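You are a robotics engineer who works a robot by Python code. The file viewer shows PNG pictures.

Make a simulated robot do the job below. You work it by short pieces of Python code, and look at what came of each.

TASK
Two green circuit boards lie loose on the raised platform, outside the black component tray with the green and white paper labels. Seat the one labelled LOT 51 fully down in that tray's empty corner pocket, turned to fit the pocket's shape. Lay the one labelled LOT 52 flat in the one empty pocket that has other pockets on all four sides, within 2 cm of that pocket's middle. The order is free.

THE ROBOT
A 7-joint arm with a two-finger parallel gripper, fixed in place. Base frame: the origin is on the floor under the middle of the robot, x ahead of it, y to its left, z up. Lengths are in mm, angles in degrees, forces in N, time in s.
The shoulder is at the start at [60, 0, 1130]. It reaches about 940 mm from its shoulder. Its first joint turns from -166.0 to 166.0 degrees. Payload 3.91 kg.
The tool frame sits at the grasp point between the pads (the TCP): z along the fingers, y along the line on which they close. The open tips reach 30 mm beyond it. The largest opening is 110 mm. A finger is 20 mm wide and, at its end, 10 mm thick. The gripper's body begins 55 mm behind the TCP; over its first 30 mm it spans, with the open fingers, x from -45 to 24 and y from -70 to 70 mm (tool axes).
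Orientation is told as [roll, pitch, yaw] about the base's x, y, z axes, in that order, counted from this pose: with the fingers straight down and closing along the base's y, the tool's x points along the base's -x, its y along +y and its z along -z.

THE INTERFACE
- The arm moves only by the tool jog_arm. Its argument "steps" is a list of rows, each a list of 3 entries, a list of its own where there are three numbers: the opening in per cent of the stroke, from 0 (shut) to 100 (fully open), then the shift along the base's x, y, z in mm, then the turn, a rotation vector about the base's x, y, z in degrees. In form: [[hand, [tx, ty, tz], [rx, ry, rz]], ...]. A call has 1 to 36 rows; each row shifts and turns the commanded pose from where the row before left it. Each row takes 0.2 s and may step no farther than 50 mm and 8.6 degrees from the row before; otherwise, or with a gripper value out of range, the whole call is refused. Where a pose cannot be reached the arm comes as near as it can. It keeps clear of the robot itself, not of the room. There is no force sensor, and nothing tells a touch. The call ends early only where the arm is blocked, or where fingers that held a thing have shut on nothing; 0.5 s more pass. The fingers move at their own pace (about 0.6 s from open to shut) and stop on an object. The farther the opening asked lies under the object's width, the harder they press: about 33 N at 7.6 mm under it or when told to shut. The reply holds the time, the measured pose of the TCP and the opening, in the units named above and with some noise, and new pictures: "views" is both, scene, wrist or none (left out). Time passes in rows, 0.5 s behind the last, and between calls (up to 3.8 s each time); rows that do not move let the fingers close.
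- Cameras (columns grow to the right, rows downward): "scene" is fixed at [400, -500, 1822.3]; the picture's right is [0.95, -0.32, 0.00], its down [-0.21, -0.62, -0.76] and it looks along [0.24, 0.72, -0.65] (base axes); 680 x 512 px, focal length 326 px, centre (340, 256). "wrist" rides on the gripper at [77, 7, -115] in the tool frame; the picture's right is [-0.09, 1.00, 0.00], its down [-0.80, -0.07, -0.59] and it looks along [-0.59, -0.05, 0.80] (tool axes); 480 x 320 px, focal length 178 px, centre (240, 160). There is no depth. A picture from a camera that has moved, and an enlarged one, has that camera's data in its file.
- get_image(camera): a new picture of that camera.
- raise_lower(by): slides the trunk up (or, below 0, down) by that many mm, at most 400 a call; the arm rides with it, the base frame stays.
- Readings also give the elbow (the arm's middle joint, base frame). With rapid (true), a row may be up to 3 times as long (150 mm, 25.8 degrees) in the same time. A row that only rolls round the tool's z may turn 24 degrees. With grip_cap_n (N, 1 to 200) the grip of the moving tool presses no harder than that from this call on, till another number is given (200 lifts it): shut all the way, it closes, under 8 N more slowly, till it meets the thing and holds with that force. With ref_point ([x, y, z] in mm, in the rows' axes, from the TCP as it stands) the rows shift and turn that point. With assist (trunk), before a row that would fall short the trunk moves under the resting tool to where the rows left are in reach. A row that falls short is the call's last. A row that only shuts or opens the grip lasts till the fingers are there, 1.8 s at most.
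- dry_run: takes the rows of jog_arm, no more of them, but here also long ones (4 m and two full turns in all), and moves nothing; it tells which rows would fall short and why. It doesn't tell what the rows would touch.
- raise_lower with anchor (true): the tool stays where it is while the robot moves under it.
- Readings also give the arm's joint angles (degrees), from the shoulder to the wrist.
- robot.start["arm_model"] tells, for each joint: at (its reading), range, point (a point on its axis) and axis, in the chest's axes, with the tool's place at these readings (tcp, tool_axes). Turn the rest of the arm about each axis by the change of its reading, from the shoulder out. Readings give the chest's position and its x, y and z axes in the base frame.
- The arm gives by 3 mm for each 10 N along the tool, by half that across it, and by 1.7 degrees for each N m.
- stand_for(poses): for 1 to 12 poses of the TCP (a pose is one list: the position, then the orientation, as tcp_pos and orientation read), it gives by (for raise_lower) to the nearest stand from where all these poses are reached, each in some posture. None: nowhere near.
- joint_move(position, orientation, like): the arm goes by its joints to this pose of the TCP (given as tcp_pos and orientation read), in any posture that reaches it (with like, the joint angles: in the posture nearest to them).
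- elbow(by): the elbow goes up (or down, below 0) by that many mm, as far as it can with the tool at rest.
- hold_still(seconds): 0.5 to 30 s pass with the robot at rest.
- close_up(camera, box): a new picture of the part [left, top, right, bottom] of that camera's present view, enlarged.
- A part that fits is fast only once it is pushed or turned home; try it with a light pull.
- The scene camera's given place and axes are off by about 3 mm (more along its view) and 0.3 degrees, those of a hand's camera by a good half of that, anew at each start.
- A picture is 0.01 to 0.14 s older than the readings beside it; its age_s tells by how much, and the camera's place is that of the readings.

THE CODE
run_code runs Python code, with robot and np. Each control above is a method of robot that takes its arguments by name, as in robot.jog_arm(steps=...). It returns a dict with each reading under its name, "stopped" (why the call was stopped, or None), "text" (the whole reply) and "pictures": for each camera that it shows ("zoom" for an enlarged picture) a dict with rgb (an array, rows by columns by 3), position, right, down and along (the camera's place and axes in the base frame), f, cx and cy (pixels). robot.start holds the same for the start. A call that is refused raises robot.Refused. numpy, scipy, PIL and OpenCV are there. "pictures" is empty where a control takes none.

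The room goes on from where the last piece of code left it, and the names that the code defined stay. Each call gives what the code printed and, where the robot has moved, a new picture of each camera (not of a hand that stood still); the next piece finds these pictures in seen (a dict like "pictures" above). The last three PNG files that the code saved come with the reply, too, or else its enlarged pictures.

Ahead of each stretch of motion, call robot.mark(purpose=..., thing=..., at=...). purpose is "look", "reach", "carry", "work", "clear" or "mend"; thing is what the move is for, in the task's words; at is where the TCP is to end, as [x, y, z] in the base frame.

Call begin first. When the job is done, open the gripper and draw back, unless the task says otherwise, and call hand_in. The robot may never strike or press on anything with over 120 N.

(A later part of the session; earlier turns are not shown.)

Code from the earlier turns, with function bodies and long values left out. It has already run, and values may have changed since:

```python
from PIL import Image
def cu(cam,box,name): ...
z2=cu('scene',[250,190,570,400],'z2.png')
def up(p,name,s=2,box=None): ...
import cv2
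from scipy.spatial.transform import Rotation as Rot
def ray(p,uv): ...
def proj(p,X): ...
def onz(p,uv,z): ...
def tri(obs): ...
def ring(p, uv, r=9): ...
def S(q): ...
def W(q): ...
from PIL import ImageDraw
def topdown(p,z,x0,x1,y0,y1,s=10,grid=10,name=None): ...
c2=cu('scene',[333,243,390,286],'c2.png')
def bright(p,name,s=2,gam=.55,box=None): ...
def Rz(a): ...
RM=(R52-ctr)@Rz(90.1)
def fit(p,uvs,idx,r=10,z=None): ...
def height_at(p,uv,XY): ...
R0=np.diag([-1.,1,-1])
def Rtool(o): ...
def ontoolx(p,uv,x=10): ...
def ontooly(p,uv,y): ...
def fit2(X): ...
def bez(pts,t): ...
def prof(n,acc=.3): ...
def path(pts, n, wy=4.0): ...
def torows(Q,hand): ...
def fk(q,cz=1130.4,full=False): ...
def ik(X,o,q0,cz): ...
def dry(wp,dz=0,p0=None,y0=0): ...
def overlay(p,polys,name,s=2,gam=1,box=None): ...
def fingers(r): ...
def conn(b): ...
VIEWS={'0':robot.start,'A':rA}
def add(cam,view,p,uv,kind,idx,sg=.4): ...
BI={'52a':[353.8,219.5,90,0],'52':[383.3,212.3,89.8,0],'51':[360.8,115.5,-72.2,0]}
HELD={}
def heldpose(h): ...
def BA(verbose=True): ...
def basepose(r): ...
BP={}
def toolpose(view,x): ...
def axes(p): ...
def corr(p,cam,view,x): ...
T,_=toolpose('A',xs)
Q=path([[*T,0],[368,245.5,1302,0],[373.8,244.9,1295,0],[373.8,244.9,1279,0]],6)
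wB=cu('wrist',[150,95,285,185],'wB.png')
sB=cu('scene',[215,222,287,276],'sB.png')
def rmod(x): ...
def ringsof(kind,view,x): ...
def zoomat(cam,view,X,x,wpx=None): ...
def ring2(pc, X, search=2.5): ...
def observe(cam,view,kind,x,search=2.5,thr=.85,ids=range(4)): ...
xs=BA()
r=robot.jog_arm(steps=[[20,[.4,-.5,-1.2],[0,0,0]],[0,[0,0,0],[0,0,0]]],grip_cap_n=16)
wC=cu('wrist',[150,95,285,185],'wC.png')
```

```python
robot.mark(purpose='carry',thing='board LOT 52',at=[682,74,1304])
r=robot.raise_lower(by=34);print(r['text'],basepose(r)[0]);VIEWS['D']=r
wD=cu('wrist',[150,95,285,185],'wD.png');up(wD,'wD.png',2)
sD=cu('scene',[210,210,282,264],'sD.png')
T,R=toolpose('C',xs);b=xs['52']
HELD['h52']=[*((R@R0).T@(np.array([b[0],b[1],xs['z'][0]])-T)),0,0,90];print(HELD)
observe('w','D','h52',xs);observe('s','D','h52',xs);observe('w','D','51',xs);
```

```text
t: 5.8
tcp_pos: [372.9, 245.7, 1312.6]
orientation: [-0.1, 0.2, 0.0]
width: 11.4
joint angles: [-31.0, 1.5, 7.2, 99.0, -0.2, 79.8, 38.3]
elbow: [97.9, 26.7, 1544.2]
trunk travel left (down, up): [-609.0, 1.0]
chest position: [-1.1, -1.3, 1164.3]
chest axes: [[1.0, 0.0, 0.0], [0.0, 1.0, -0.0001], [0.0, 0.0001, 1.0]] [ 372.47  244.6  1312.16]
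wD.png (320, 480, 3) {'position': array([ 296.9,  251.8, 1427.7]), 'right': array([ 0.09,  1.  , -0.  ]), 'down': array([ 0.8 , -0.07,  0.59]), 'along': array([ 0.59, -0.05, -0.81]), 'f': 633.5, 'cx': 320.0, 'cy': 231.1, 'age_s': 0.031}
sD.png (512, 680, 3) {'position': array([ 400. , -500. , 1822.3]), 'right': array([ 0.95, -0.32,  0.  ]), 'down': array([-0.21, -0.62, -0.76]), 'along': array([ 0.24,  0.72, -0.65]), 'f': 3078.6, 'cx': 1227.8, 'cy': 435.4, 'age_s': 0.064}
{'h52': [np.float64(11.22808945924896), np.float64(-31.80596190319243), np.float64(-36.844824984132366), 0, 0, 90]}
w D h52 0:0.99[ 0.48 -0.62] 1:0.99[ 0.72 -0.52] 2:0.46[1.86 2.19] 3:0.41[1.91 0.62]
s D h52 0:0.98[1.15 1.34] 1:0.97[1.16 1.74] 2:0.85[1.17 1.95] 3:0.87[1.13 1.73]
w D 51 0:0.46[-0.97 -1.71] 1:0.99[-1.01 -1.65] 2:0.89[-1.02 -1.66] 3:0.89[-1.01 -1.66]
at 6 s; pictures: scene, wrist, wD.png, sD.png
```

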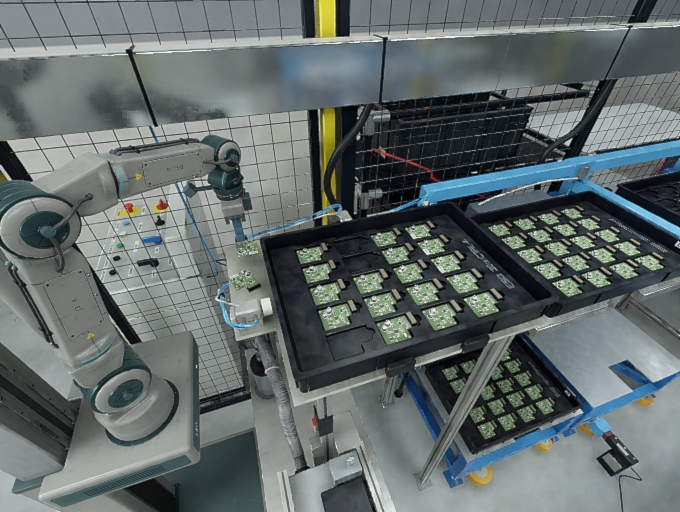

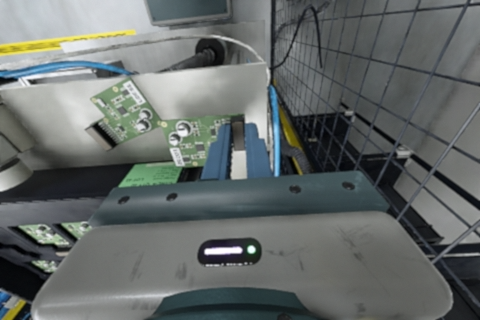

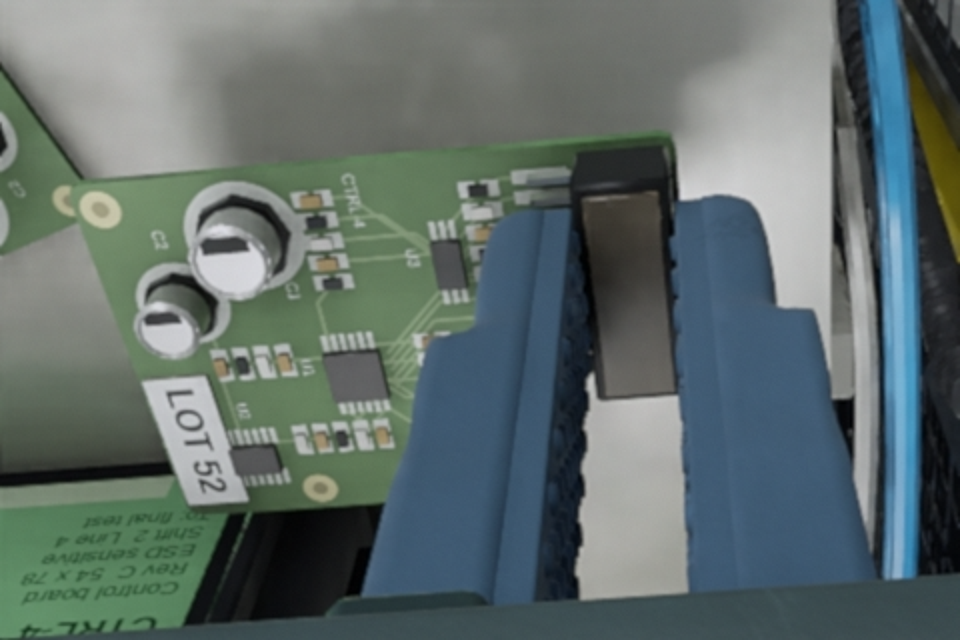

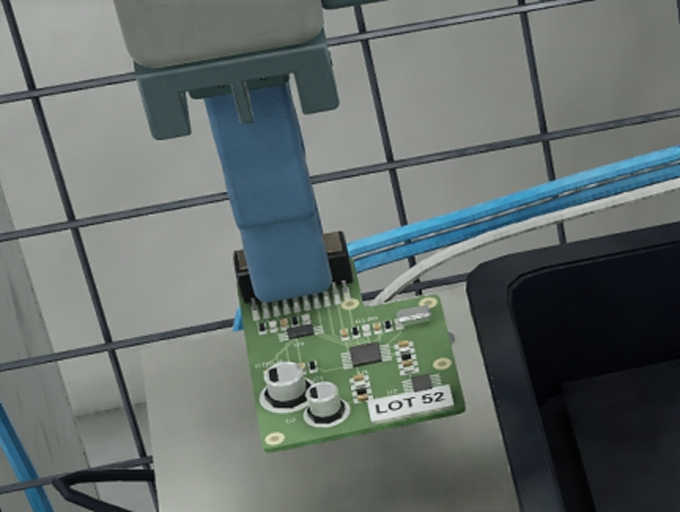

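```python
CH0=np.array([.15,.5,0])
def basepose(r):
    off=np.array([*r['chest position'][:2],0])-CH0
    X,Rr=fk(r['joint angles'],r['chest position'][2]);X=X+CH0
    R=Rot.from_matrix(np.array([Rr,Rtool(r['orientation'])])).mean().as_matrix()
    return (X+np.array(r['tcp_pos'])-off)/2,R
BP.clear();xs=BA()
def pocket(old,x):
    uv=proj(z2,np.array(old,float));return onz(corr(z2,'s','0',x),uv,x['z'][1]+7.4)
PI=pocket([646.0,55.5,1281],xs);PC=pocket([540.1,-154.75,1281],xs);print(PI,PC)
T,_=toolpose('D',xs);G=np.array([PI[0],PI[1],xs['z'][1]])-Rz(-90)@xs['h52'][:3];print(T,G)
Q=path([[*T,0],[T[0],T[1],1362,0],[T[0]+5,T[1]-3,1388,-3],[500,170,1388,-45],[620,105,1375,-82],[G[0]-3,G[1]+1,1345,-90],[G[0],G[1],G[2]+22,-90]],20);print(Q)
rows=torows(Q,0);print(robot.dry_run(steps=rows)['text'])
```

```text
s [ 1.08  3.8  -2.12 -0.15 -0.17  0.13] +- [1.37 1.47 1.46 0.08 0.08 0.08]
w [ 0.19  0.5   0.66 -0.14 -0.05 -0.02] +- [0.29 0.39 0.46 0.07 0.08 0.07]
pad [ 9.75  0.89 29.73] +- [0.1  0.11 0.29]
z [1242.49 1266.67] +- [0.59 1.08]
rm [-0.01  0.02  0.02 -0.01 -0.01 -0.01  0.   -0.  ] +- [0.09 0.09 0.07 0.07 0.07 0.07 0.07 0.07]
sc [0.68] +- [0.25]
v0 [-0.06  0.15  0.21 -0.01  0.03  0.03] +- [0.21 0.22 0.22 0.06 0.06 0.05]
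f0 [-0.12 -0.  ] +- [0.34 0.09]
vA [ 0.25  0.21 -0.01  0.03 -0.03 -0.02] +- [0.17 0.17 0.19 0.06 0.07 0.05]
fA [-0.11  0.04] +- [0.34 0.09]
vB [-0.02 -0.22 -0.08  0.02 -0.01 -0.01] +- [0.17 0.18 0.2  0.06 0.07 0.05]
fB [-0.  0.] +- [0.5 0.1]
vC [ 0. -0. -0.  0. -0. -0.] +- [0.25 0.25 0.25 0.07 0.07 0.07]
fC [-0.  0.] +- [0.5 0.1]
vD [-0.17 -0.17 -0.1  -0.01  0.    0.01] +- [0.17 0.19 0.2  0.06 0.07 0.05]
fD [-0.  0.] +- [0.5 0.1]
52a [355.13 220.39  90.02] +- [0.29 0.39 0.15]
52 [384.46 213.27  89.94] +- [0.32 0.39 0.16]
51 [362.15 116.13 -72.18] +- [0.33 0.45 0.13]
t01 [544.47 -77.21   0.06] +- [0.72 1.09 0.2 ]
t11 [649.89 -77.78  -0.12] +- [0.89 1.13 0.21]
t10 [ 650.21 -148.28    0.34] +- [0.95 1.15 0.19]
t12 [650.94  -6.75  -0.23] +- [0.85 1.14 0.21]
h52 [ 11.46 -32.18 -36.37  -0.26  -0.07  90.16] +- [0.28 0.37 0.58 0.27 0.34 0.17]
worst [('w', 'A', '52', 2, 1.5), ('s', '0', 'pad', (-1, 1), 1.3), ('w', 'A', '52', 0, 0.8), ('s', 'B', '52', 3, 0.8)]
[ 649.31   62.68 1274.07] [ 543.14 -149.26 1274.07]
[ 373.55  246.23 1312.06] [ 681.49   74.14 1303.04]
[[ 373.55  246.23 1312.06    0.  ]
 [ 373.55  246.23 1316.83   -0.  ]
 [ 373.73  246.12 1330.81   -0.1 ]
 [ 375.25  245.21 1352.77   -0.79]
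 [ 384.26  239.78 1374.51   -4.36]
 [ 401.69  229.27 1382.62  -10.74]
 [ 421.41  217.42 1385.7   -17.69]
 [ 441.67  205.32 1386.92  -24.7 ]
 [ 462.16  193.21 1387.1   -31.67]
 [ 482.86  181.11 1386.61  -38.6 ]
 [ 503.79  169.07 1385.61  -45.48]
 [ 525.02  157.07 1384.15  -52.32]
 [ 546.64  145.04 1382.1   -59.06]
 [ 568.79  132.92 1379.22  -65.66]
 [ 591.67  120.58 1375.18  -72.04]
 [ 615.26  108.03 1369.49  -77.98]
 [ 638.32   95.93 1361.79  -82.99]
 [ 658.55   85.47 1352.04  -86.75]
 [ 673.32   77.99 1340.56  -89.06]
 [ 680.32   74.62 1329.62  -89.93]
 [ 681.49   74.14 1325.04  -90.  ]]
every row is in reach
at 6 s; pictures: scene, wrist
```

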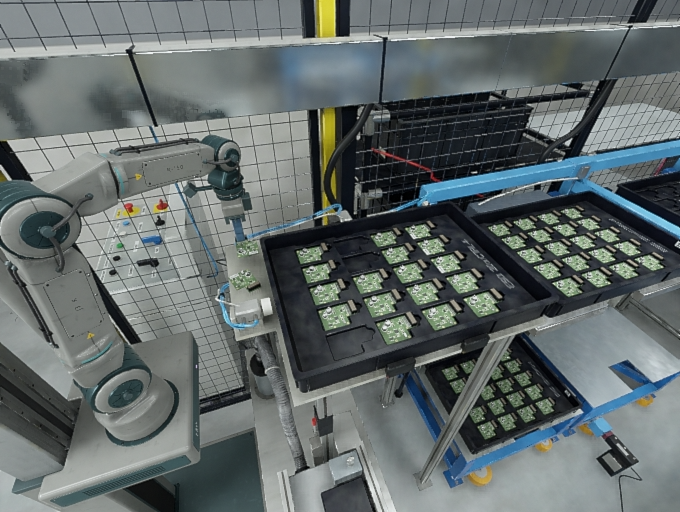

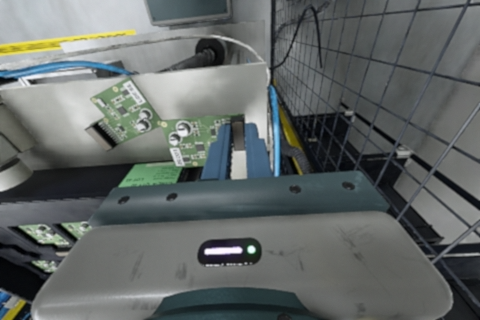

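```python
robot.mark(purpose='carry',thing='board LOT 52',at=[float(v) for v in G])
Q=path([[*T,0],[T[0]-3,T[1],1364,0],[T[0]+2,T[1]-3,1390,-3],[500,170,1388,-45],[620,105,1372,-82],[G[0]-3,G[1]+1,1343,-90],[G[0],G[1],G[2]+22,-90]],18)
r=robot.jog_arm(steps=torows(Q,0));print(r['text'],basepose(r)[0]);VIEWS['E']=r
wE=cu('wrist',[120,70,300,190],'wE.png');bright(wE,'wE.png',3,.7)
sE=cu('scene',[320,225,410,295],'sE.png');bright(sE,'sE.png',2,.7);
```

```text
t: 9.9
tcp_pos: [681.9, 72.6, 1324.2]
orientation: [0.0, 0.0, -90.1]
width: 11.4
joint angles: [-9.7, 45.6, -11.0, 29.7, 8.3, 105.1, 94.2]
elbow: [356.4, 42.1, 1404.9]
joints allow a turn about the tool's z of: [80.0, -270.0]
trunk travel left (down, up): [-609.0, 1.0]
chest position: [-1.0, -1.4, 1164.3]
chest axes: [[1.0, 0.0, -0.0001], [0.0, 1.0, -0.0001], [0.0001, 0.0001, 1.0]] [ 682.25   73.61 1325.06]
wE.png (320, 480, 3) {'position': array([ 687.8,  149.5, 1441. ]), 'right': array([ 1.  , -0.09, -0.  ]), 'down': array([-0.07, -0.8 ,  0.59]), 'along': array([-0.05, -0.59, -0.81]), 'f': 475.1, 'cx': 320.0, 'cy': 240.0, 'age_s': 0.023}
sE.png (512, 680, 3) {'position': array([ 400. , -500. , 1822.3]), 'right': array([ 0.95, -0.32,  0.  ]), 'down': array([-0.21, -0.62, -0.76]), 'along': array([ 0.24,  0.72, -0.65]), 'f': 2384.2, 'cx': 157.1, 'cy': 226.7, 'age_s': 0.089}
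at 10 s; pictures: scene, wrist, wE.png, sE.png
```

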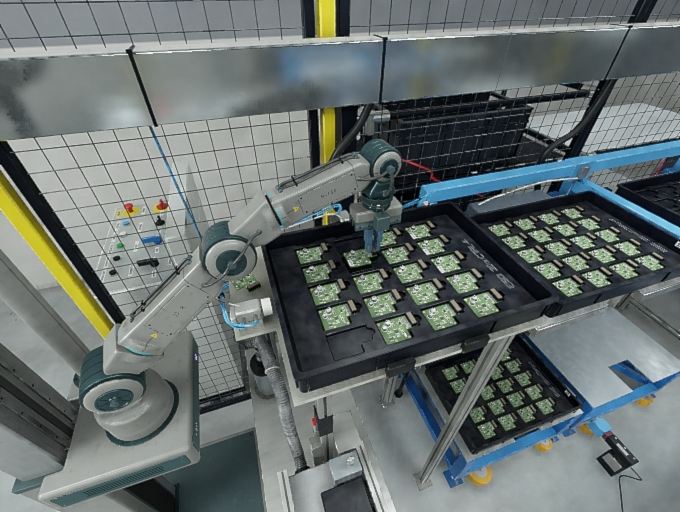

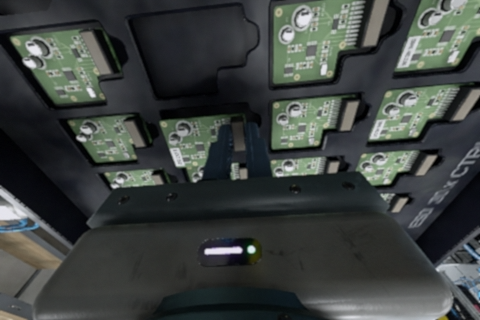

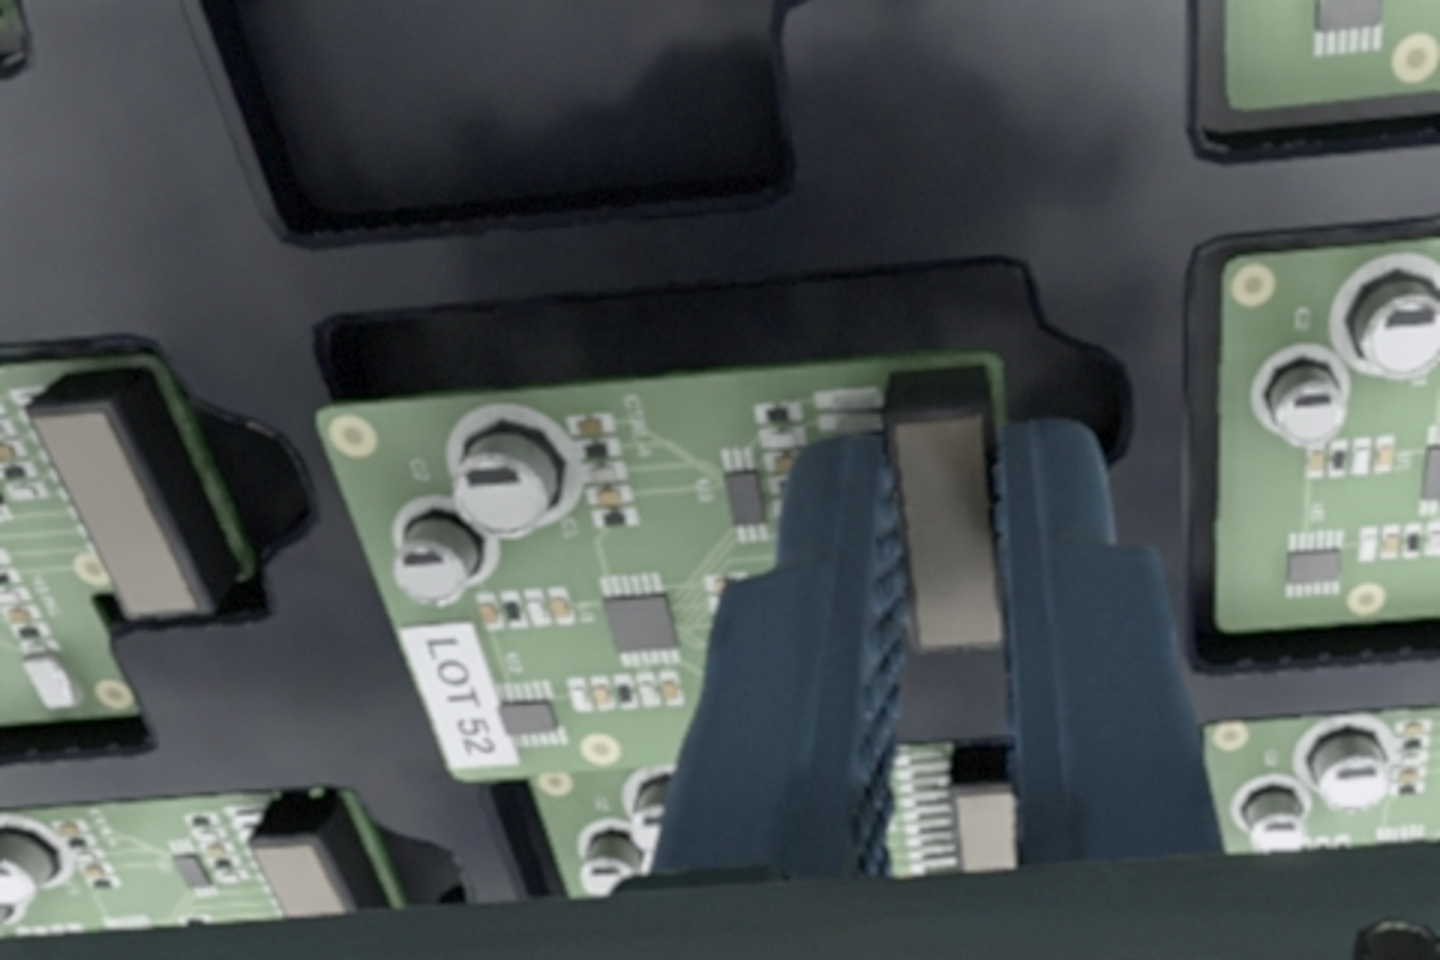

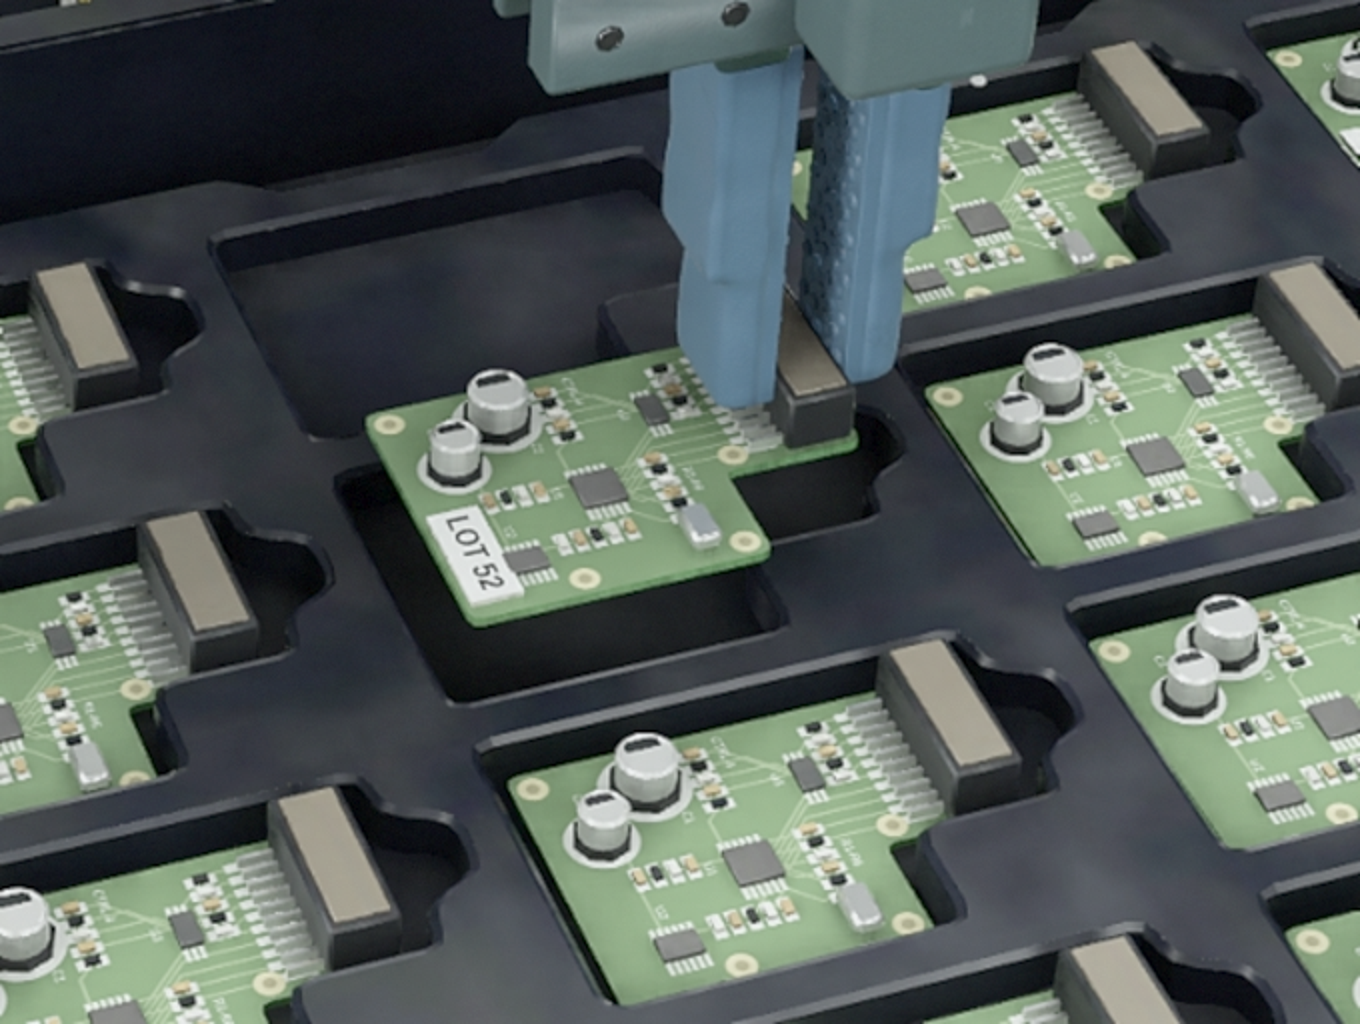

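```python
for nm,i,j in [('t03',0,3),('t04',0,4),('t23',2,3),('t24',2,4)]:
    BI[nm]=[PI[0]+(i-1)*106.1,PI[1]+(j-3)*70.7,0,1]
    observe('w','E',nm,xs,4);observe('s','E',nm,xs,4)
observe('w','E','h52',xs);observe('s','E','h52',xs)
xs=BA()
PI=pocket([646.0,55.5,1281],xs);PC=pocket([540.1,-154.75,1281],xs);print(PI,PC)
wEc=corr(wE,'w','E',xs);c2c=corr(c2,'s','0',xs)
for a,b in [((313,330),(195,350)),((1026,262),(947,186)),((283,238),(160,284)),((793,190),(688,176))]:
    print(tri([(wEc,np.array(a)/3),(c2c,W(b))]))
OUT=np.array([[-39,27,0],[39,27,0],[39,-6,0],[14,-6,0],[14,-27,0],[-39,-27,0.]])
def td2(p,z,c,name,polys=(),gam=.55):
    q=dict(p);q['rgb']=(255*(p['rgb']/255.)**gam).astype(np.uint8)
    x0,y0=round(c[0])-55,round(c[1])-45;topdown(q,z,x0,x0+120,y0,y0+95,8,10,name)
    im=Image.open(name);d=ImageDraw.Draw(im)
    for X,col in polys:
        pts=[((a[0]-x0)*8,(y0+95-a[1])*8) for a in X];d.line(pts+pts[:1],fill=col)
    im.save(name)
def heldout(h,v,x):
    T,R=toolpose(v,x);t,Rb=heldpose(x[h]);return T+(t+OUT@Rb.T)@(R@R0).T
H=heldout('h52','E',xs);print(H)
td2(wEc,PI[2],PI,'a.png',[(H,(255,255,0))]);td2(c2c,PI[2],PI,'b.png',[(H,(255,255,0))])
```

```text
w E t03 0:0.98[0.46 0.04] 1:0.95[0.32 0.16] 2:0.95[0.16 0.04] 3:0.67[-0.07 -0.11]
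s E t03 0:0.98[0.47 0.19] 1:0.45[0.37 0.59] 2:0.49[0.41 0.73] 3:0.86[0.58 0.08]
w E t04 0:0.99[1.61 0.88] 1:0.95[1.14 0.85] 2:0.77[0.66 0.57] 3:0.70[0.88 0.4 ]
s E t04 0:0.97[1.57 1.24] 1:0.50[ 1.7 -4. ] 2:0.44[1.25 1.39] 3:0.84[1.47 0.76]
w E t23 0:0.99[ 1.14 -0.21] 1:0.97[ 1.18 -0.15] 2:0.97[ 1.21 -0.16] 3:0.87[ 1.2  -0.21]
s E t23 0:0.97[1.75 0.25] 1:0.46[1.86 1.03] 2:0.58[-3.5  4. ] 3:0.87[1.97 0.26]
w E t24 0:0.99[0.54 0.51] 1:0.97[1.07 0.75] 2:0.97[1.07 1.05] 3:0.87[0.86 1.09]
s E t24 0:0.37[ 3.04 -0.64] 1:0.51[ 1.9 -4. ] 2:0.48[1.68 2.09] 3:0.86[1.56 1.67]
w E h52 0:0.98[-0.05  0.  ] 1:0.99[-0.03 -0.08] 2:0.29[-1.94  0.01] 3:0.16[-2.4  2.5]
s E h52 0:0.98[0.48 1.25] 1:0.98[0.45 0.89] 2:0.97[0.6  0.89] 3:0.86[0.71 1.01]
s [ 1.41  3.94 -2.65 -0.12 -0.1   0.11] +- [1.03 0.77 0.92 0.05 0.05 0.06]
w [ 0.21  0.54  0.57 -0.12 -0.04  0.01] +- [0.26 0.34 0.42 0.05 0.06 0.06]
pad [ 9.77  0.9  29.73] +- [0.1  0.11 0.29]
z [1242.72 1266.69] +- [0.46 0.47]
rm [-0.02  0.01  0.02 -0.   -0.01  0.    0.01 -0.01] +- [0.09 0.09 0.06 0.06 0.07 0.07 0.07 0.07]
sc [0.62] +- [0.21]
v0 [-0.03  0.23  0.25  0.01  0.03  0.04] +- [0.21 0.21 0.22 0.05 0.05 0.05]
f0 [-0.19  0.01] +- [0.3  0.09]
vA [ 0.23  0.2  -0.01  0.03 -0.03 -0.03] +- [0.17 0.16 0.19 0.06 0.07 0.05]
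fA [-0.17  0.04] +- [0.3  0.08]
vB [-0.06 -0.27 -0.09  0.01 -0.01 -0.01] +- [0.17 0.17 0.2  0.06 0.07 0.05]
fB [-0.  0.] +- [0.5 0.1]
vC [ 0. -0. -0.  0.  0. -0.] +- [0.25 0.25 0.25 0.07 0.07 0.07]
fC [ 0. -0.] +- [0.5 0.1]
vD [-0.17 -0.25 -0.19 -0.01  0.01  0.  ] +- [0.16 0.17 0.18 0.06 0.06 0.05]
fD [-0. -0.] +- [0.5 0.1]
vE [ 0.02  0.06  0.07  0.    0.02 -0.01] +- [0.24 0.24 0.23 0.06 0.05 0.05]
fE [0. 0.] +- [0.5 0.1]
52a [354.95 220.34  90.  ] +- [0.21 0.3  0.15]
52 [384.26 213.19  89.91] +- [0.21 0.29 0.15]
51 [361.93 116.12 -72.19] +- [0.21 0.26 0.13]
t01 [544.07 -77.25   0.01] +- [0.35 0.33 0.18]
t11 [649.34 -77.95  -0.18] +- [0.39 0.37 0.19]
t10 [ 649.62 -148.39    0.29] +- [0.43 0.41 0.17]
t12 [650.41  -6.98  -0.29] +- [0.36 0.33 0.2 ]
t03 [543.26  62.79  -0.2 ] +- [0.28 0.27 0.16]
t04 [544.28 134.2   -0.54] +- [0.28 0.3  0.2 ]
t23 [756.53  62.53   0.  ] +- [0.43 0.33 0.14]
t24 [756.21 134.36   0.59] +- [0.45 0.33 0.14]
h52 [ 11.29 -32.2  -36.04  -0.18  -0.1   90.09] +- [0.18 0.28 0.44 0.19 0.24 0.15]
worst [('s', '0', 'pad', (-1, 1), 1.5), ('w', 'A', '52', 2, 1.5), ('s', 'E', 'h52', 0, 1.3), ('s', 'E', 't03', 3, 1.2)]
[ 648.82   62.39 1274.09] [ 542.72 -149.26 1274.09]
(array([ 606.31,   93.33, 1273.17]), [np.float64(0.1401474241626159), np.float64(0.14014742416260642)])
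(array([ 693.17,   93.47, 1272.69]), [np.float64(0.20534604950061225), np.float64(0.20534604950067883)])
(array([ 606.48,  104.54, 1273.14]), [np.float64(0.45645997164537644), np.float64(0.4564599716454091)])
(array([ 666.99,  104.18, 1272.66]), [np.float64(0.12309996724488399), np.float64(0.12309996724487492)])
[[ 611.04   89.49 1288.99]
 [ 689.04   89.48 1289.08]
 [ 689.04   56.48 1289.14]
 [ 664.04   56.48 1289.11]
 [ 664.03   35.48 1289.14]
 [ 611.03   35.49 1289.08]]
at 10 s; pictures: a.png, b.png
```

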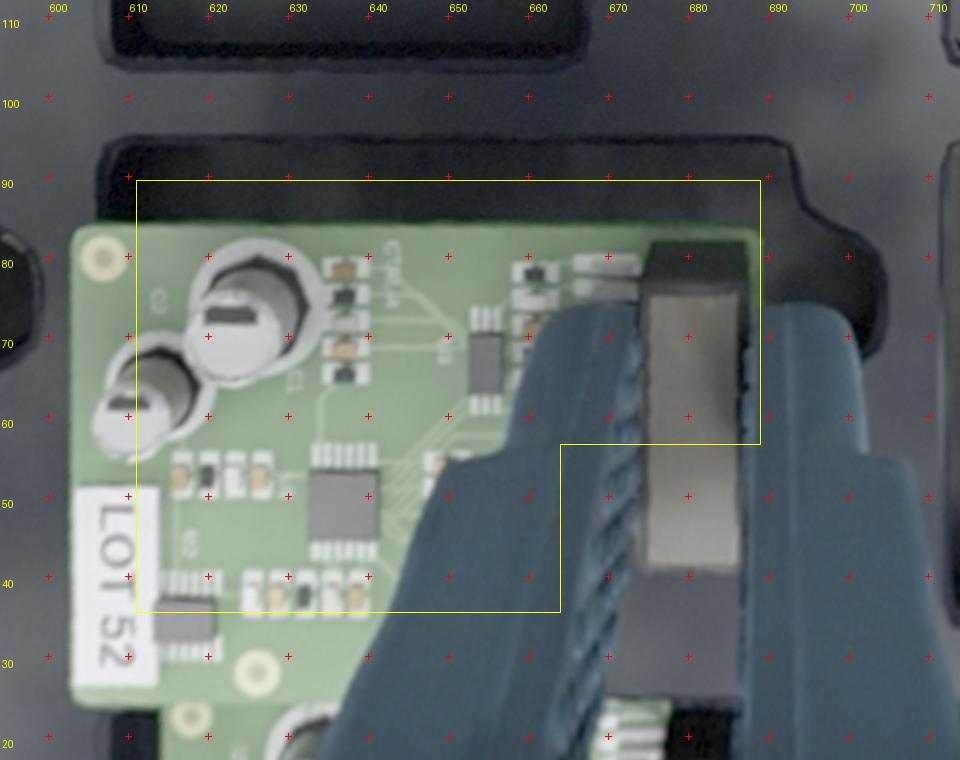

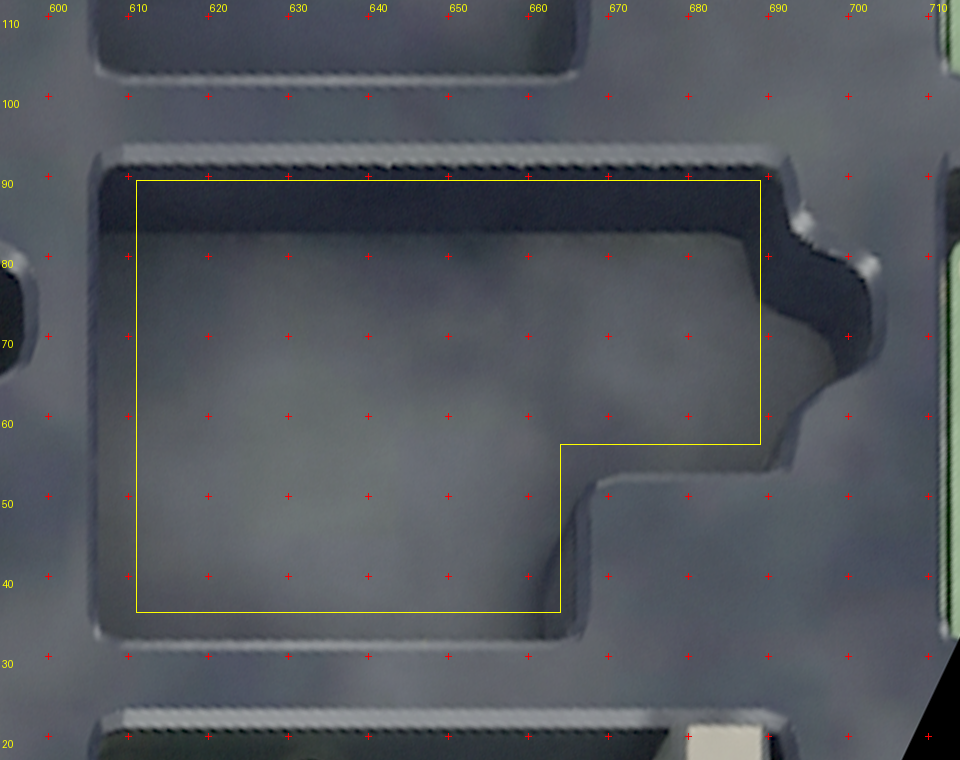

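```python
T,_=toolpose('E',xs);G=T+[-.6,.8,-22.0]
robot.mark(purpose='carry',thing='board LOT 52',at=[float(v) for v in G])
Q=path([[*T,-90],[G[0],G[1],T[2]-6,-90],[*G,-90]],5)
r=robot.jog_arm(steps=torows(Q,0));print(r['text'],basepose(r)[0],G);VIEWS['F']=r
for nm in ('t03','t23','t24','h52'): observe('w','F',nm,xs)
observe('s','F','h52',xs)
xs=BA(False);print(xs['z'],xs['h52'],toolpose('F',xs)[0]);print(heldout('h52','F',xs))
wF=cu('wrist',[150,95,285,185],'wF.png');bright(wF,'wF.png',2,.7)
sF=cu('scene',[333,240,397,288],'sF.png');bright(sF,'sF.png',2,.7);
```

```text
t: 11.1
tcp_pos: [681.0, 73.9, 1304.4]
orientation: [0.0, 0.0, -90.1]
width: 11.4
joint angles: [-10.7, 42.9, -11.2, 38.5, 7.8, 99.0, 93.7]
elbow: [342.0, 44.0, 1418.3]
joints allow a turn about the tool's z of: [80.0, -280.0]
trunk travel left (down, up): [-609.0, 1.0]
chest position: [-0.9, -1.4, 1164.3]
chest axes: [[1.0, 0.0, -0.0001], [0.0, 1.0, -0.0001], [0.0001, 0.0001, 1.0]] [ 681.67   74.61 1304.5 ] [ 681.68   74.47 1303.12]
w F t03 0:0.99[-2.17 -0.21] 1:0.95[-1.98 -0.54] 2:0.83[-2.09 -0.58] 3:0.53[-1.9  -0.45]
w F t23 0:0.98[-0.46 -0.17] 1:0.97[-0.28 -0.58] 2:0.95[ 0.03 -0.6 ] 3:0.88[ 0.06 -0.45]
w F t24 0:0.98[-0.45  0.44] 1:0.98[-0.28  0.01] 2:0.96[0.03 0.01] 3:0.89[0.07 0.2 ]
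w F h52 0:0.99[0.01 0.01] 1:0.97[0.   0.03] 2:0.31[-2.5 -1.7] 3:0.19[-2.5  2.2]
s F h52 0:0.98[ 0.28 -1.63] 1:0.73[ 0.21 -1.33] 2:0.72[ 0.18 -1.36] 3:0.88[ 0.2  -1.71]
[1242.84 1267.31] [ 11.31 -32.03 -36.    -0.17  -0.11  90.11] [ 681.99   74.4  1303.83]
[[ 610.94   90.11 1267.67]
 [ 688.94   90.19 1267.84]
 [ 688.97   57.19 1267.91]
 [ 663.97   57.16 1267.86]
 [ 663.99   36.16 1267.91]
 [ 610.99   36.11 1267.79]]
wF.png (320, 480, 3) {'position': array([ 688.2,  151. , 1419.4]), 'right': array([ 1.  , -0.09,  0.  ]), 'down': array([-0.07, -0.8 ,  0.59]), 'along': array([-0.05, -0.59, -0.81]), 'f': 633.5, 'cx': 320.0, 'cy': 231.1, 'age_s': 0.041}
sF.png (512, 680, 3) {'position': array([ 400. , -500. , 1822.3]), 'right': array([ 0.95, -0.32,  0.  ]), 'down': array([-0.21, -0.62, -0.76]), 'along': array([ 0.24,  0.72, -0.65]), 'f': 3463.4, 'cx': 74.4, 'cy': 171.0, 'age_s': 0.074}
at 11 s; pictures: scene, wrist, wF.png, sF.png
```

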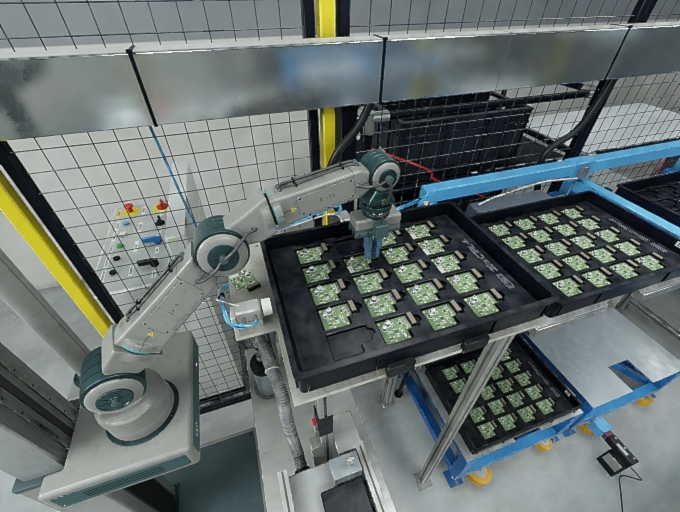

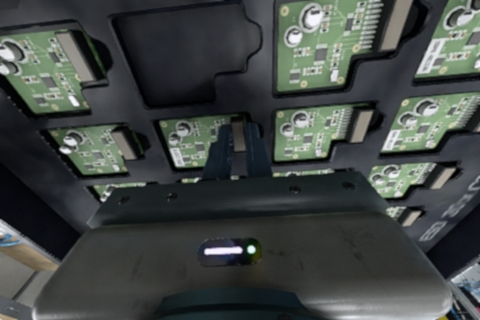

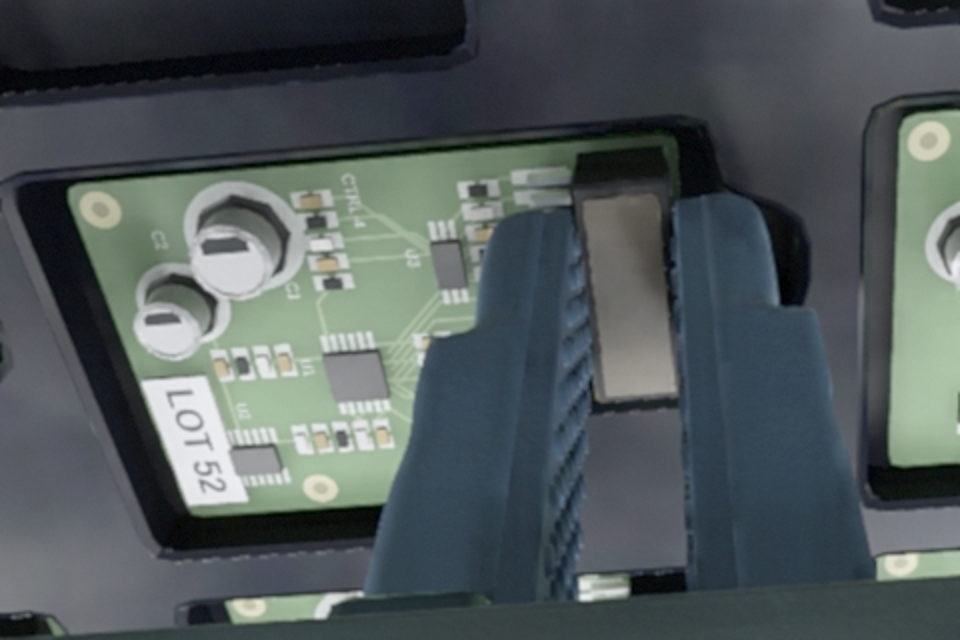

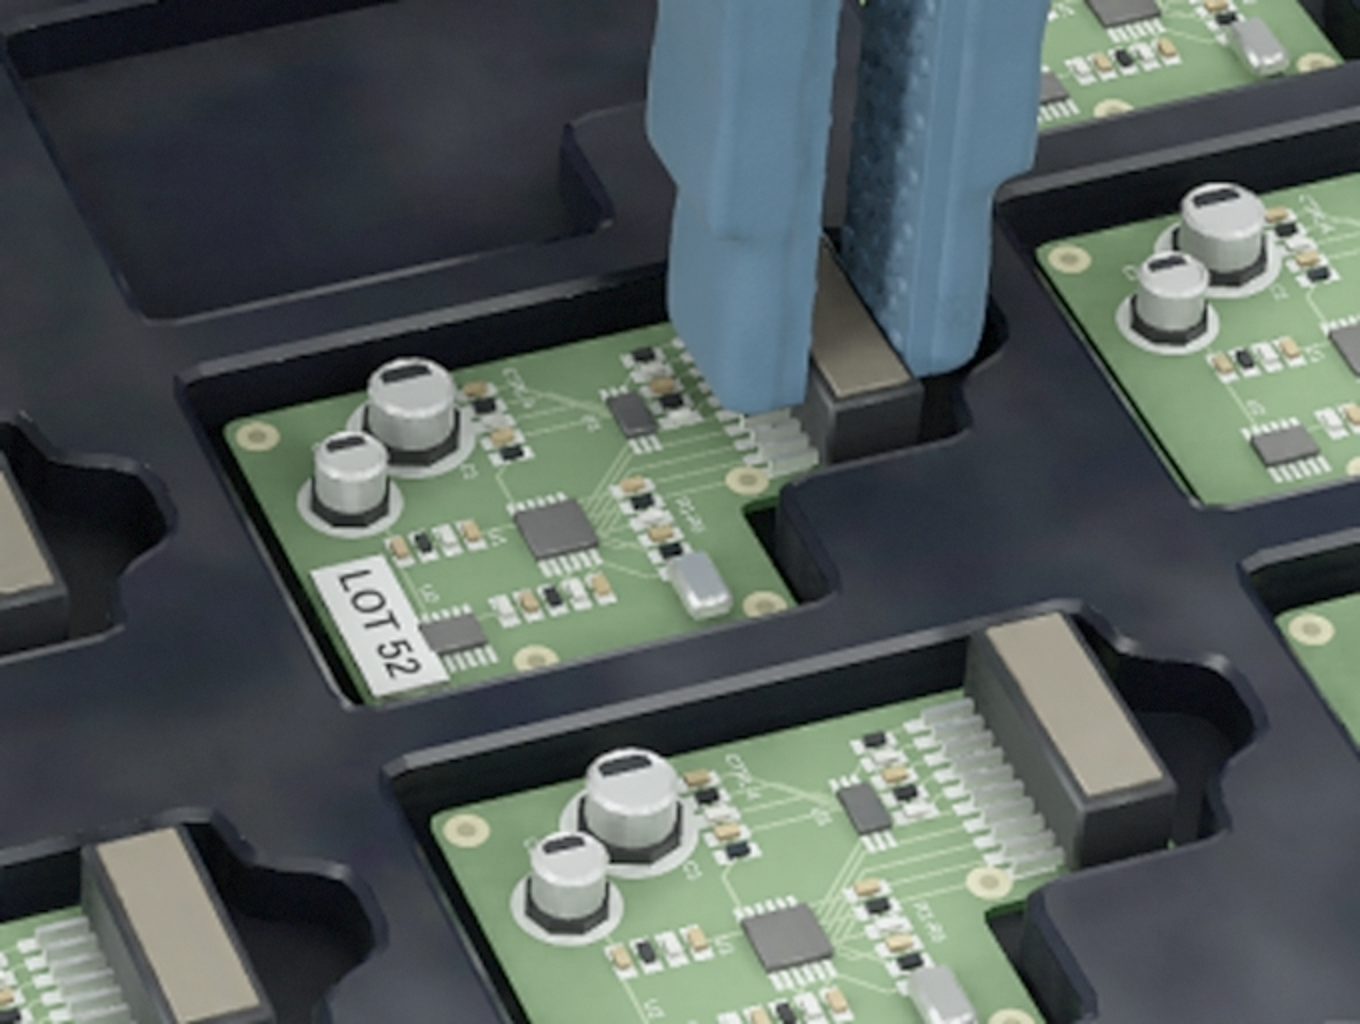

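```python
T=G.copy();b=xs['51'];G51=np.array([b[0],b[1],0])+Rz(b[2])@[32.1,10.5,0];y51=b[2]+90;print(G51,y51)
Q=path([[*T,-90],[T[0],T[1],1325,-90],[T[0]-25,T[1]+1,1352,-85],[540,82,1385,-40],[G51[0]+5,G51[1],1385,y51-2],[G51[0],G51[1],1355,y51],[G51[0],G51[1],1300,y51]],20,wy=5);print(Q)
rows=torows(Q,24);t=robot.dry_run(steps=rows)['text'];print(t)
assert 'every row' in t
robot.mark(purpose='clear',thing='board LOT 52',at=[float(v) for v in T])
r=robot.jog_arm(steps=[[24,[0,0,0],[0,0,0]]]);print(r['width'],r['tcp_pos'])
assert r['width']>20
robot.mark(purpose='reach',thing='board LOT 51',at=[float(G51[0]),float(G51[1]),1279.])
r=robot.jog_arm(steps=rows);print(r['text'],basepose(r)[0]);VIEWS['G']=r;cmd=Q[-1].copy()
wG=cu('wrist',[190,85,325,175],'wG.png');up(wG,'wG.png',2)
sG=cu('scene',[205,235,295,305],'sG.png')
sG2=cu('scene',[320,225,410,295],'sG2.png')
```

```text
[381.85  89.06   0.  ] 17.844198030164236
[[ 681.68   74.47 1303.12  -90.  ]
 [ 681.37   74.48 1308.89  -89.94]
 [ 676.7    74.68 1323.98  -88.83]
 [ 663.63   75.29 1338.76  -85.21]
 [ 645.85   76.18 1349.6   -79.55]
 [ 626.     77.23 1358.12  -72.59]
 [ 605.24   78.35 1365.03  -64.97]
 [ 584.45   79.46 1370.55  -57.19]
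 [ 563.69   80.56 1374.92  -49.37]
 [ 542.87   81.63 1378.32  -41.54]
 [ 521.91   82.69 1380.82  -33.72]
 [ 500.82   83.72 1382.49  -25.89]
 [ 479.64   84.74 1383.32  -18.08]
 [ 458.38   85.74 1383.23  -10.27]
 [ 437.09   86.72 1381.93   -2.46]
 [ 416.06   87.67 1378.74    5.23]
 [ 396.82   88.5  1371.17   12.29]
 [ 384.5    88.98 1349.14   16.85]
 [ 382.11   89.06 1322.75   17.74]
 [ 381.86   89.06 1305.79   17.84]
 [ 381.85   89.06 1300.     17.84]]
every row is in reach
25.7 [680.7, 72.9, 1305.2]
t: 16.0
tcp_pos: [380.6, 88.9, 1300.3]
orientation: [0.1, 0.2, 17.9]
width: 25.7
joint angles: [-13.7, -8.1, 1.4, 110.8, 0.3, 77.6, -2.8]
elbow: [45.0, -3.7, 1545.7]
joints allow a turn about the tool's z of: [180.0, -170.0]
trunk travel left (down, up): [-609.0, 1.0]
chest position: [-1.2, -1.4, 1164.3]
chest axes: [[1.0, 0.0, 0.0001], [0.0, 1.0, -0.0001], [-0.0001, 0.0001, 1.0]] [ 381.33   89.59 1300.55]
wG.png (320, 480, 3) {'position': array([ 306.4,   71.5, 1416.8]), 'right': array([-0.22,  0.98,  0.  ]), 'down': array([0.79, 0.18, 0.59]), 'along': array([ 0.58,  0.13, -0.81]), 'f': 633.5, 'cx': 177.8, 'cy': 266.7, 'age_s': 0.047}
sG.png (512, 680, 3) {'position': array([ 400. , -500. , 1822.3]), 'right': array([ 0.95, -0.32,  0.  ]), 'down': array([-0.21, -0.62, -0.76]), 'along': array([ 0.24,  0.72, -0.65]), 'f': 2384.2, 'cx': 998.3, 'cy': 153.6, 'age_s': 0.047}
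sG2.png (512, 680, 3) {'position': array([ 400. , -500. , 1822.3]), 'right': array([ 0.95, -0.32,  0.  ]), 'down': array([-0.21, -0.62, -0.76]), 'along': array([ 0.24,  0.72, -0.65]), 'f': 2384.2, 'cx': 157.1, 'cy': 226.7, 'age_s': 0.047}
at 16 s; pictures: scene, wrist, wG.png, sG.png, sG2.png
```

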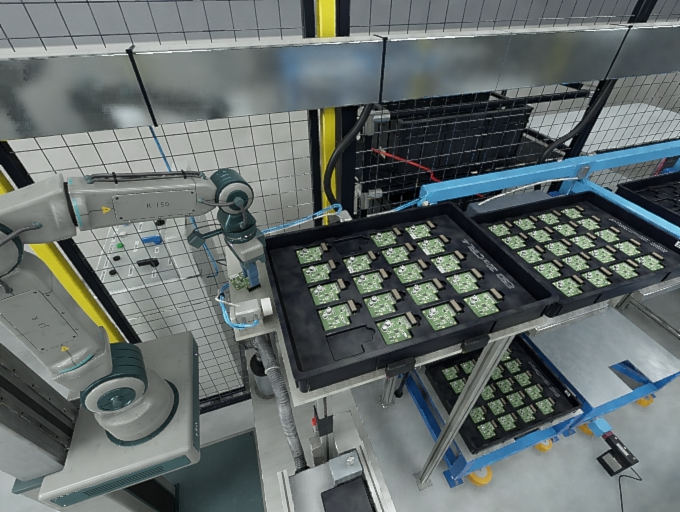

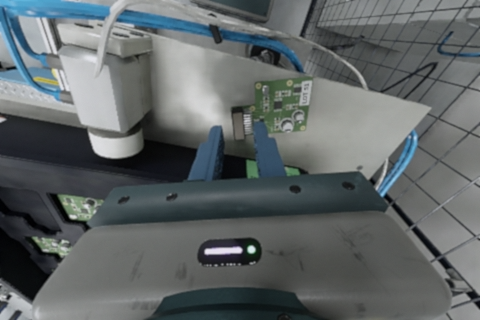

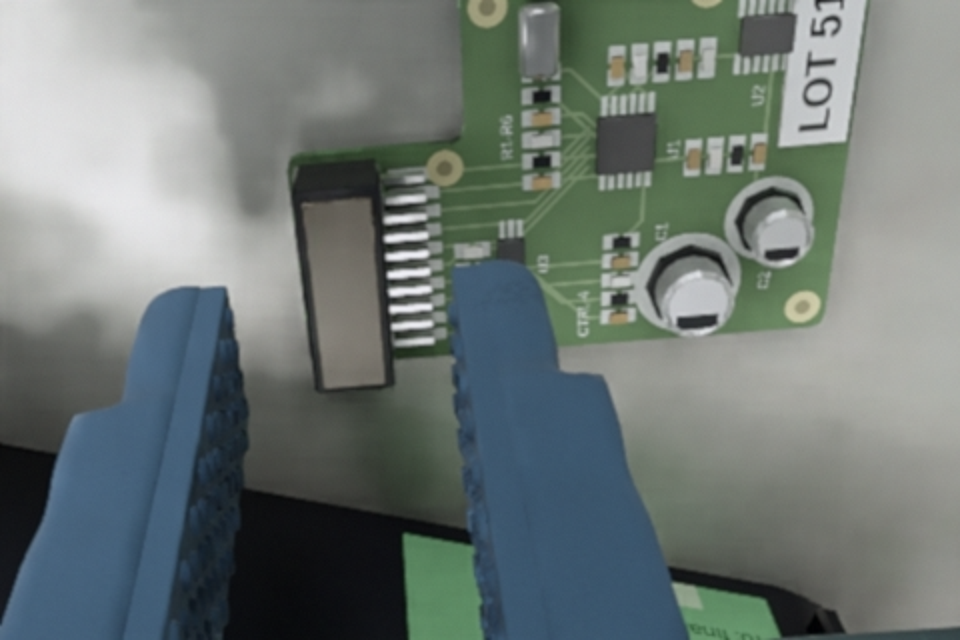

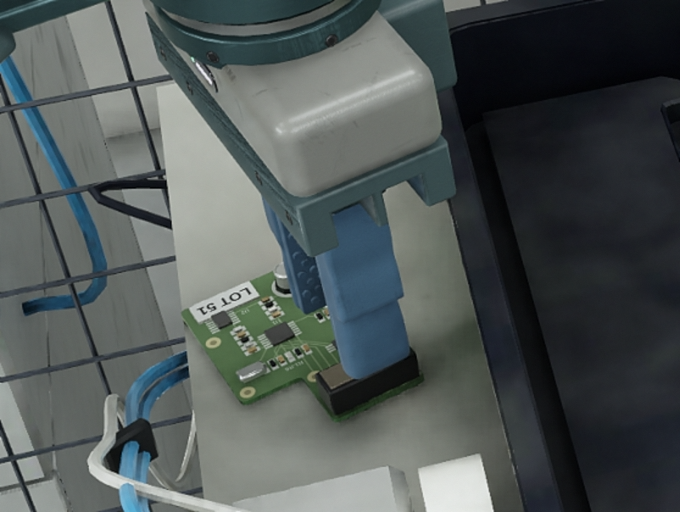

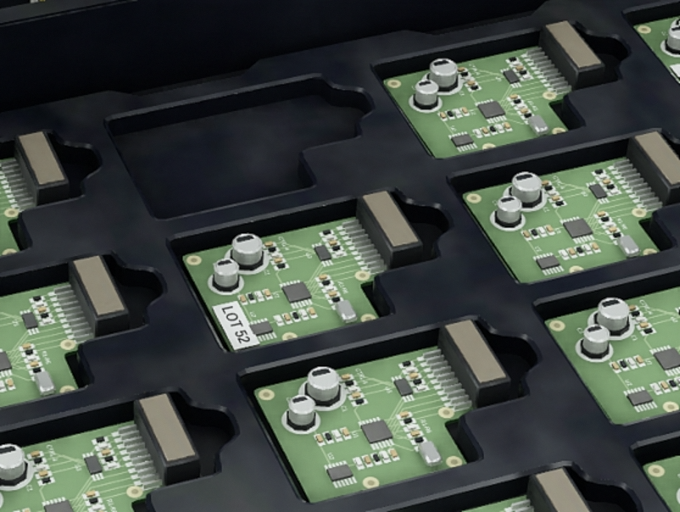

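```python
observe('w','G','51',xs);xs=BA(False);T,_=toolpose('G',xs);b=xs['51'];print(T,b,xs['z'])
G=np.array([b[0],b[1],xs['z'][0]+36.4])+Rz(b[2])@[32.1,10.5,0];print(G)
assert np.linalg.norm((G-T)[:2])<3
robot.mark(purpose='reach',thing='board LOT 51',at=[float(v) for v in G])
Q=path([[*T,y51],[G[0],G[1],T[2]-6,y51],[*G,y51]],4)
r=robot.jog_arm(steps=torows(Q,24)+[[24,[0,0,0],[0,0,0]],[0,[0,0,0],[0,0,0]]],grip_cap_n=16);print(r['text'],basepose(r)[0]);VIEWS['H']=r
wH=cu('wrist',[195,80,330,170],'wH.png');up(wH,'wH.png',2)
T,R=toolpose('H',xs)
HELD['h51']=[*((R@R0).T@(np.array([b[0],b[1],xs['z'][0]])-T)),0,0,-90];print(np.array(HELD['h51']))
observe('w','H','h51',xs);observe('s','H','h51',xs);xs=BA(False);print(xs['h51'])
```

```text
w G 51 0:0.99[0.64 0.49] 1:0.99[0.69 0.57] 2:0.99[0.67 0.66] 3:0.86[0.63 0.58]
[ 380.95   89.26 1300.58] [362.16 116.54 -72.1 ] [1243.   1267.59]
[ 382.02   89.22 1279.4 ]
t: 18.3
tcp_pos: [382.6, 88.5, 1278.8]
orientation: [0.1, 0.2, 17.8]
width: 11.2
joint angles: [-13.7, -7.5, 1.4, 113.8, 0.3, 73.9, -2.8]
elbow: [49.0, -3.3, 1544.5]
joints allow a turn about the tool's z of: [180.0, -170.0]
trunk travel left (down, up): [-609.0, 1.0]
chest position: [-1.1, -1.4, 1164.3]
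chest axes: [[1.0, 0.0, 0.0], [0.0, 1.0, -0.0001], [0.0, 0.0001, 1.0]] [ 382.84   89.48 1278.94]
wH.png (320, 480, 3) {'position': array([ 306.7,   71.6, 1395.7]), 'right': array([-0.22,  0.97,  0.  ]), 'down': array([0.79, 0.18, 0.59]), 'along': array([ 0.58,  0.13, -0.81]), 'f': 633.5, 'cx': 160.0, 'cy': 284.4, 'age_s': 0.017}
[-11.29  32.02 -36.04   0.     0.   -90.  ]
w H h51 0:0.99[0.63 0.03] 1:0.99[ 0.69 -0.08] 2:0.99[0.76 0.01] 3:0.87[0.72 0.06]
s H h51 0:0.27[-2.5 -2.5] 1:0.98[ 0.09 -0.9 ] 2:0.98[ 0.19 -0.84] 3:0.46[ 0.07 -0.55]
[-10.61  31.86 -36.15   0.28  -0.03 -89.85]
at 18 s; pictures: scene, wrist, wH.png
```

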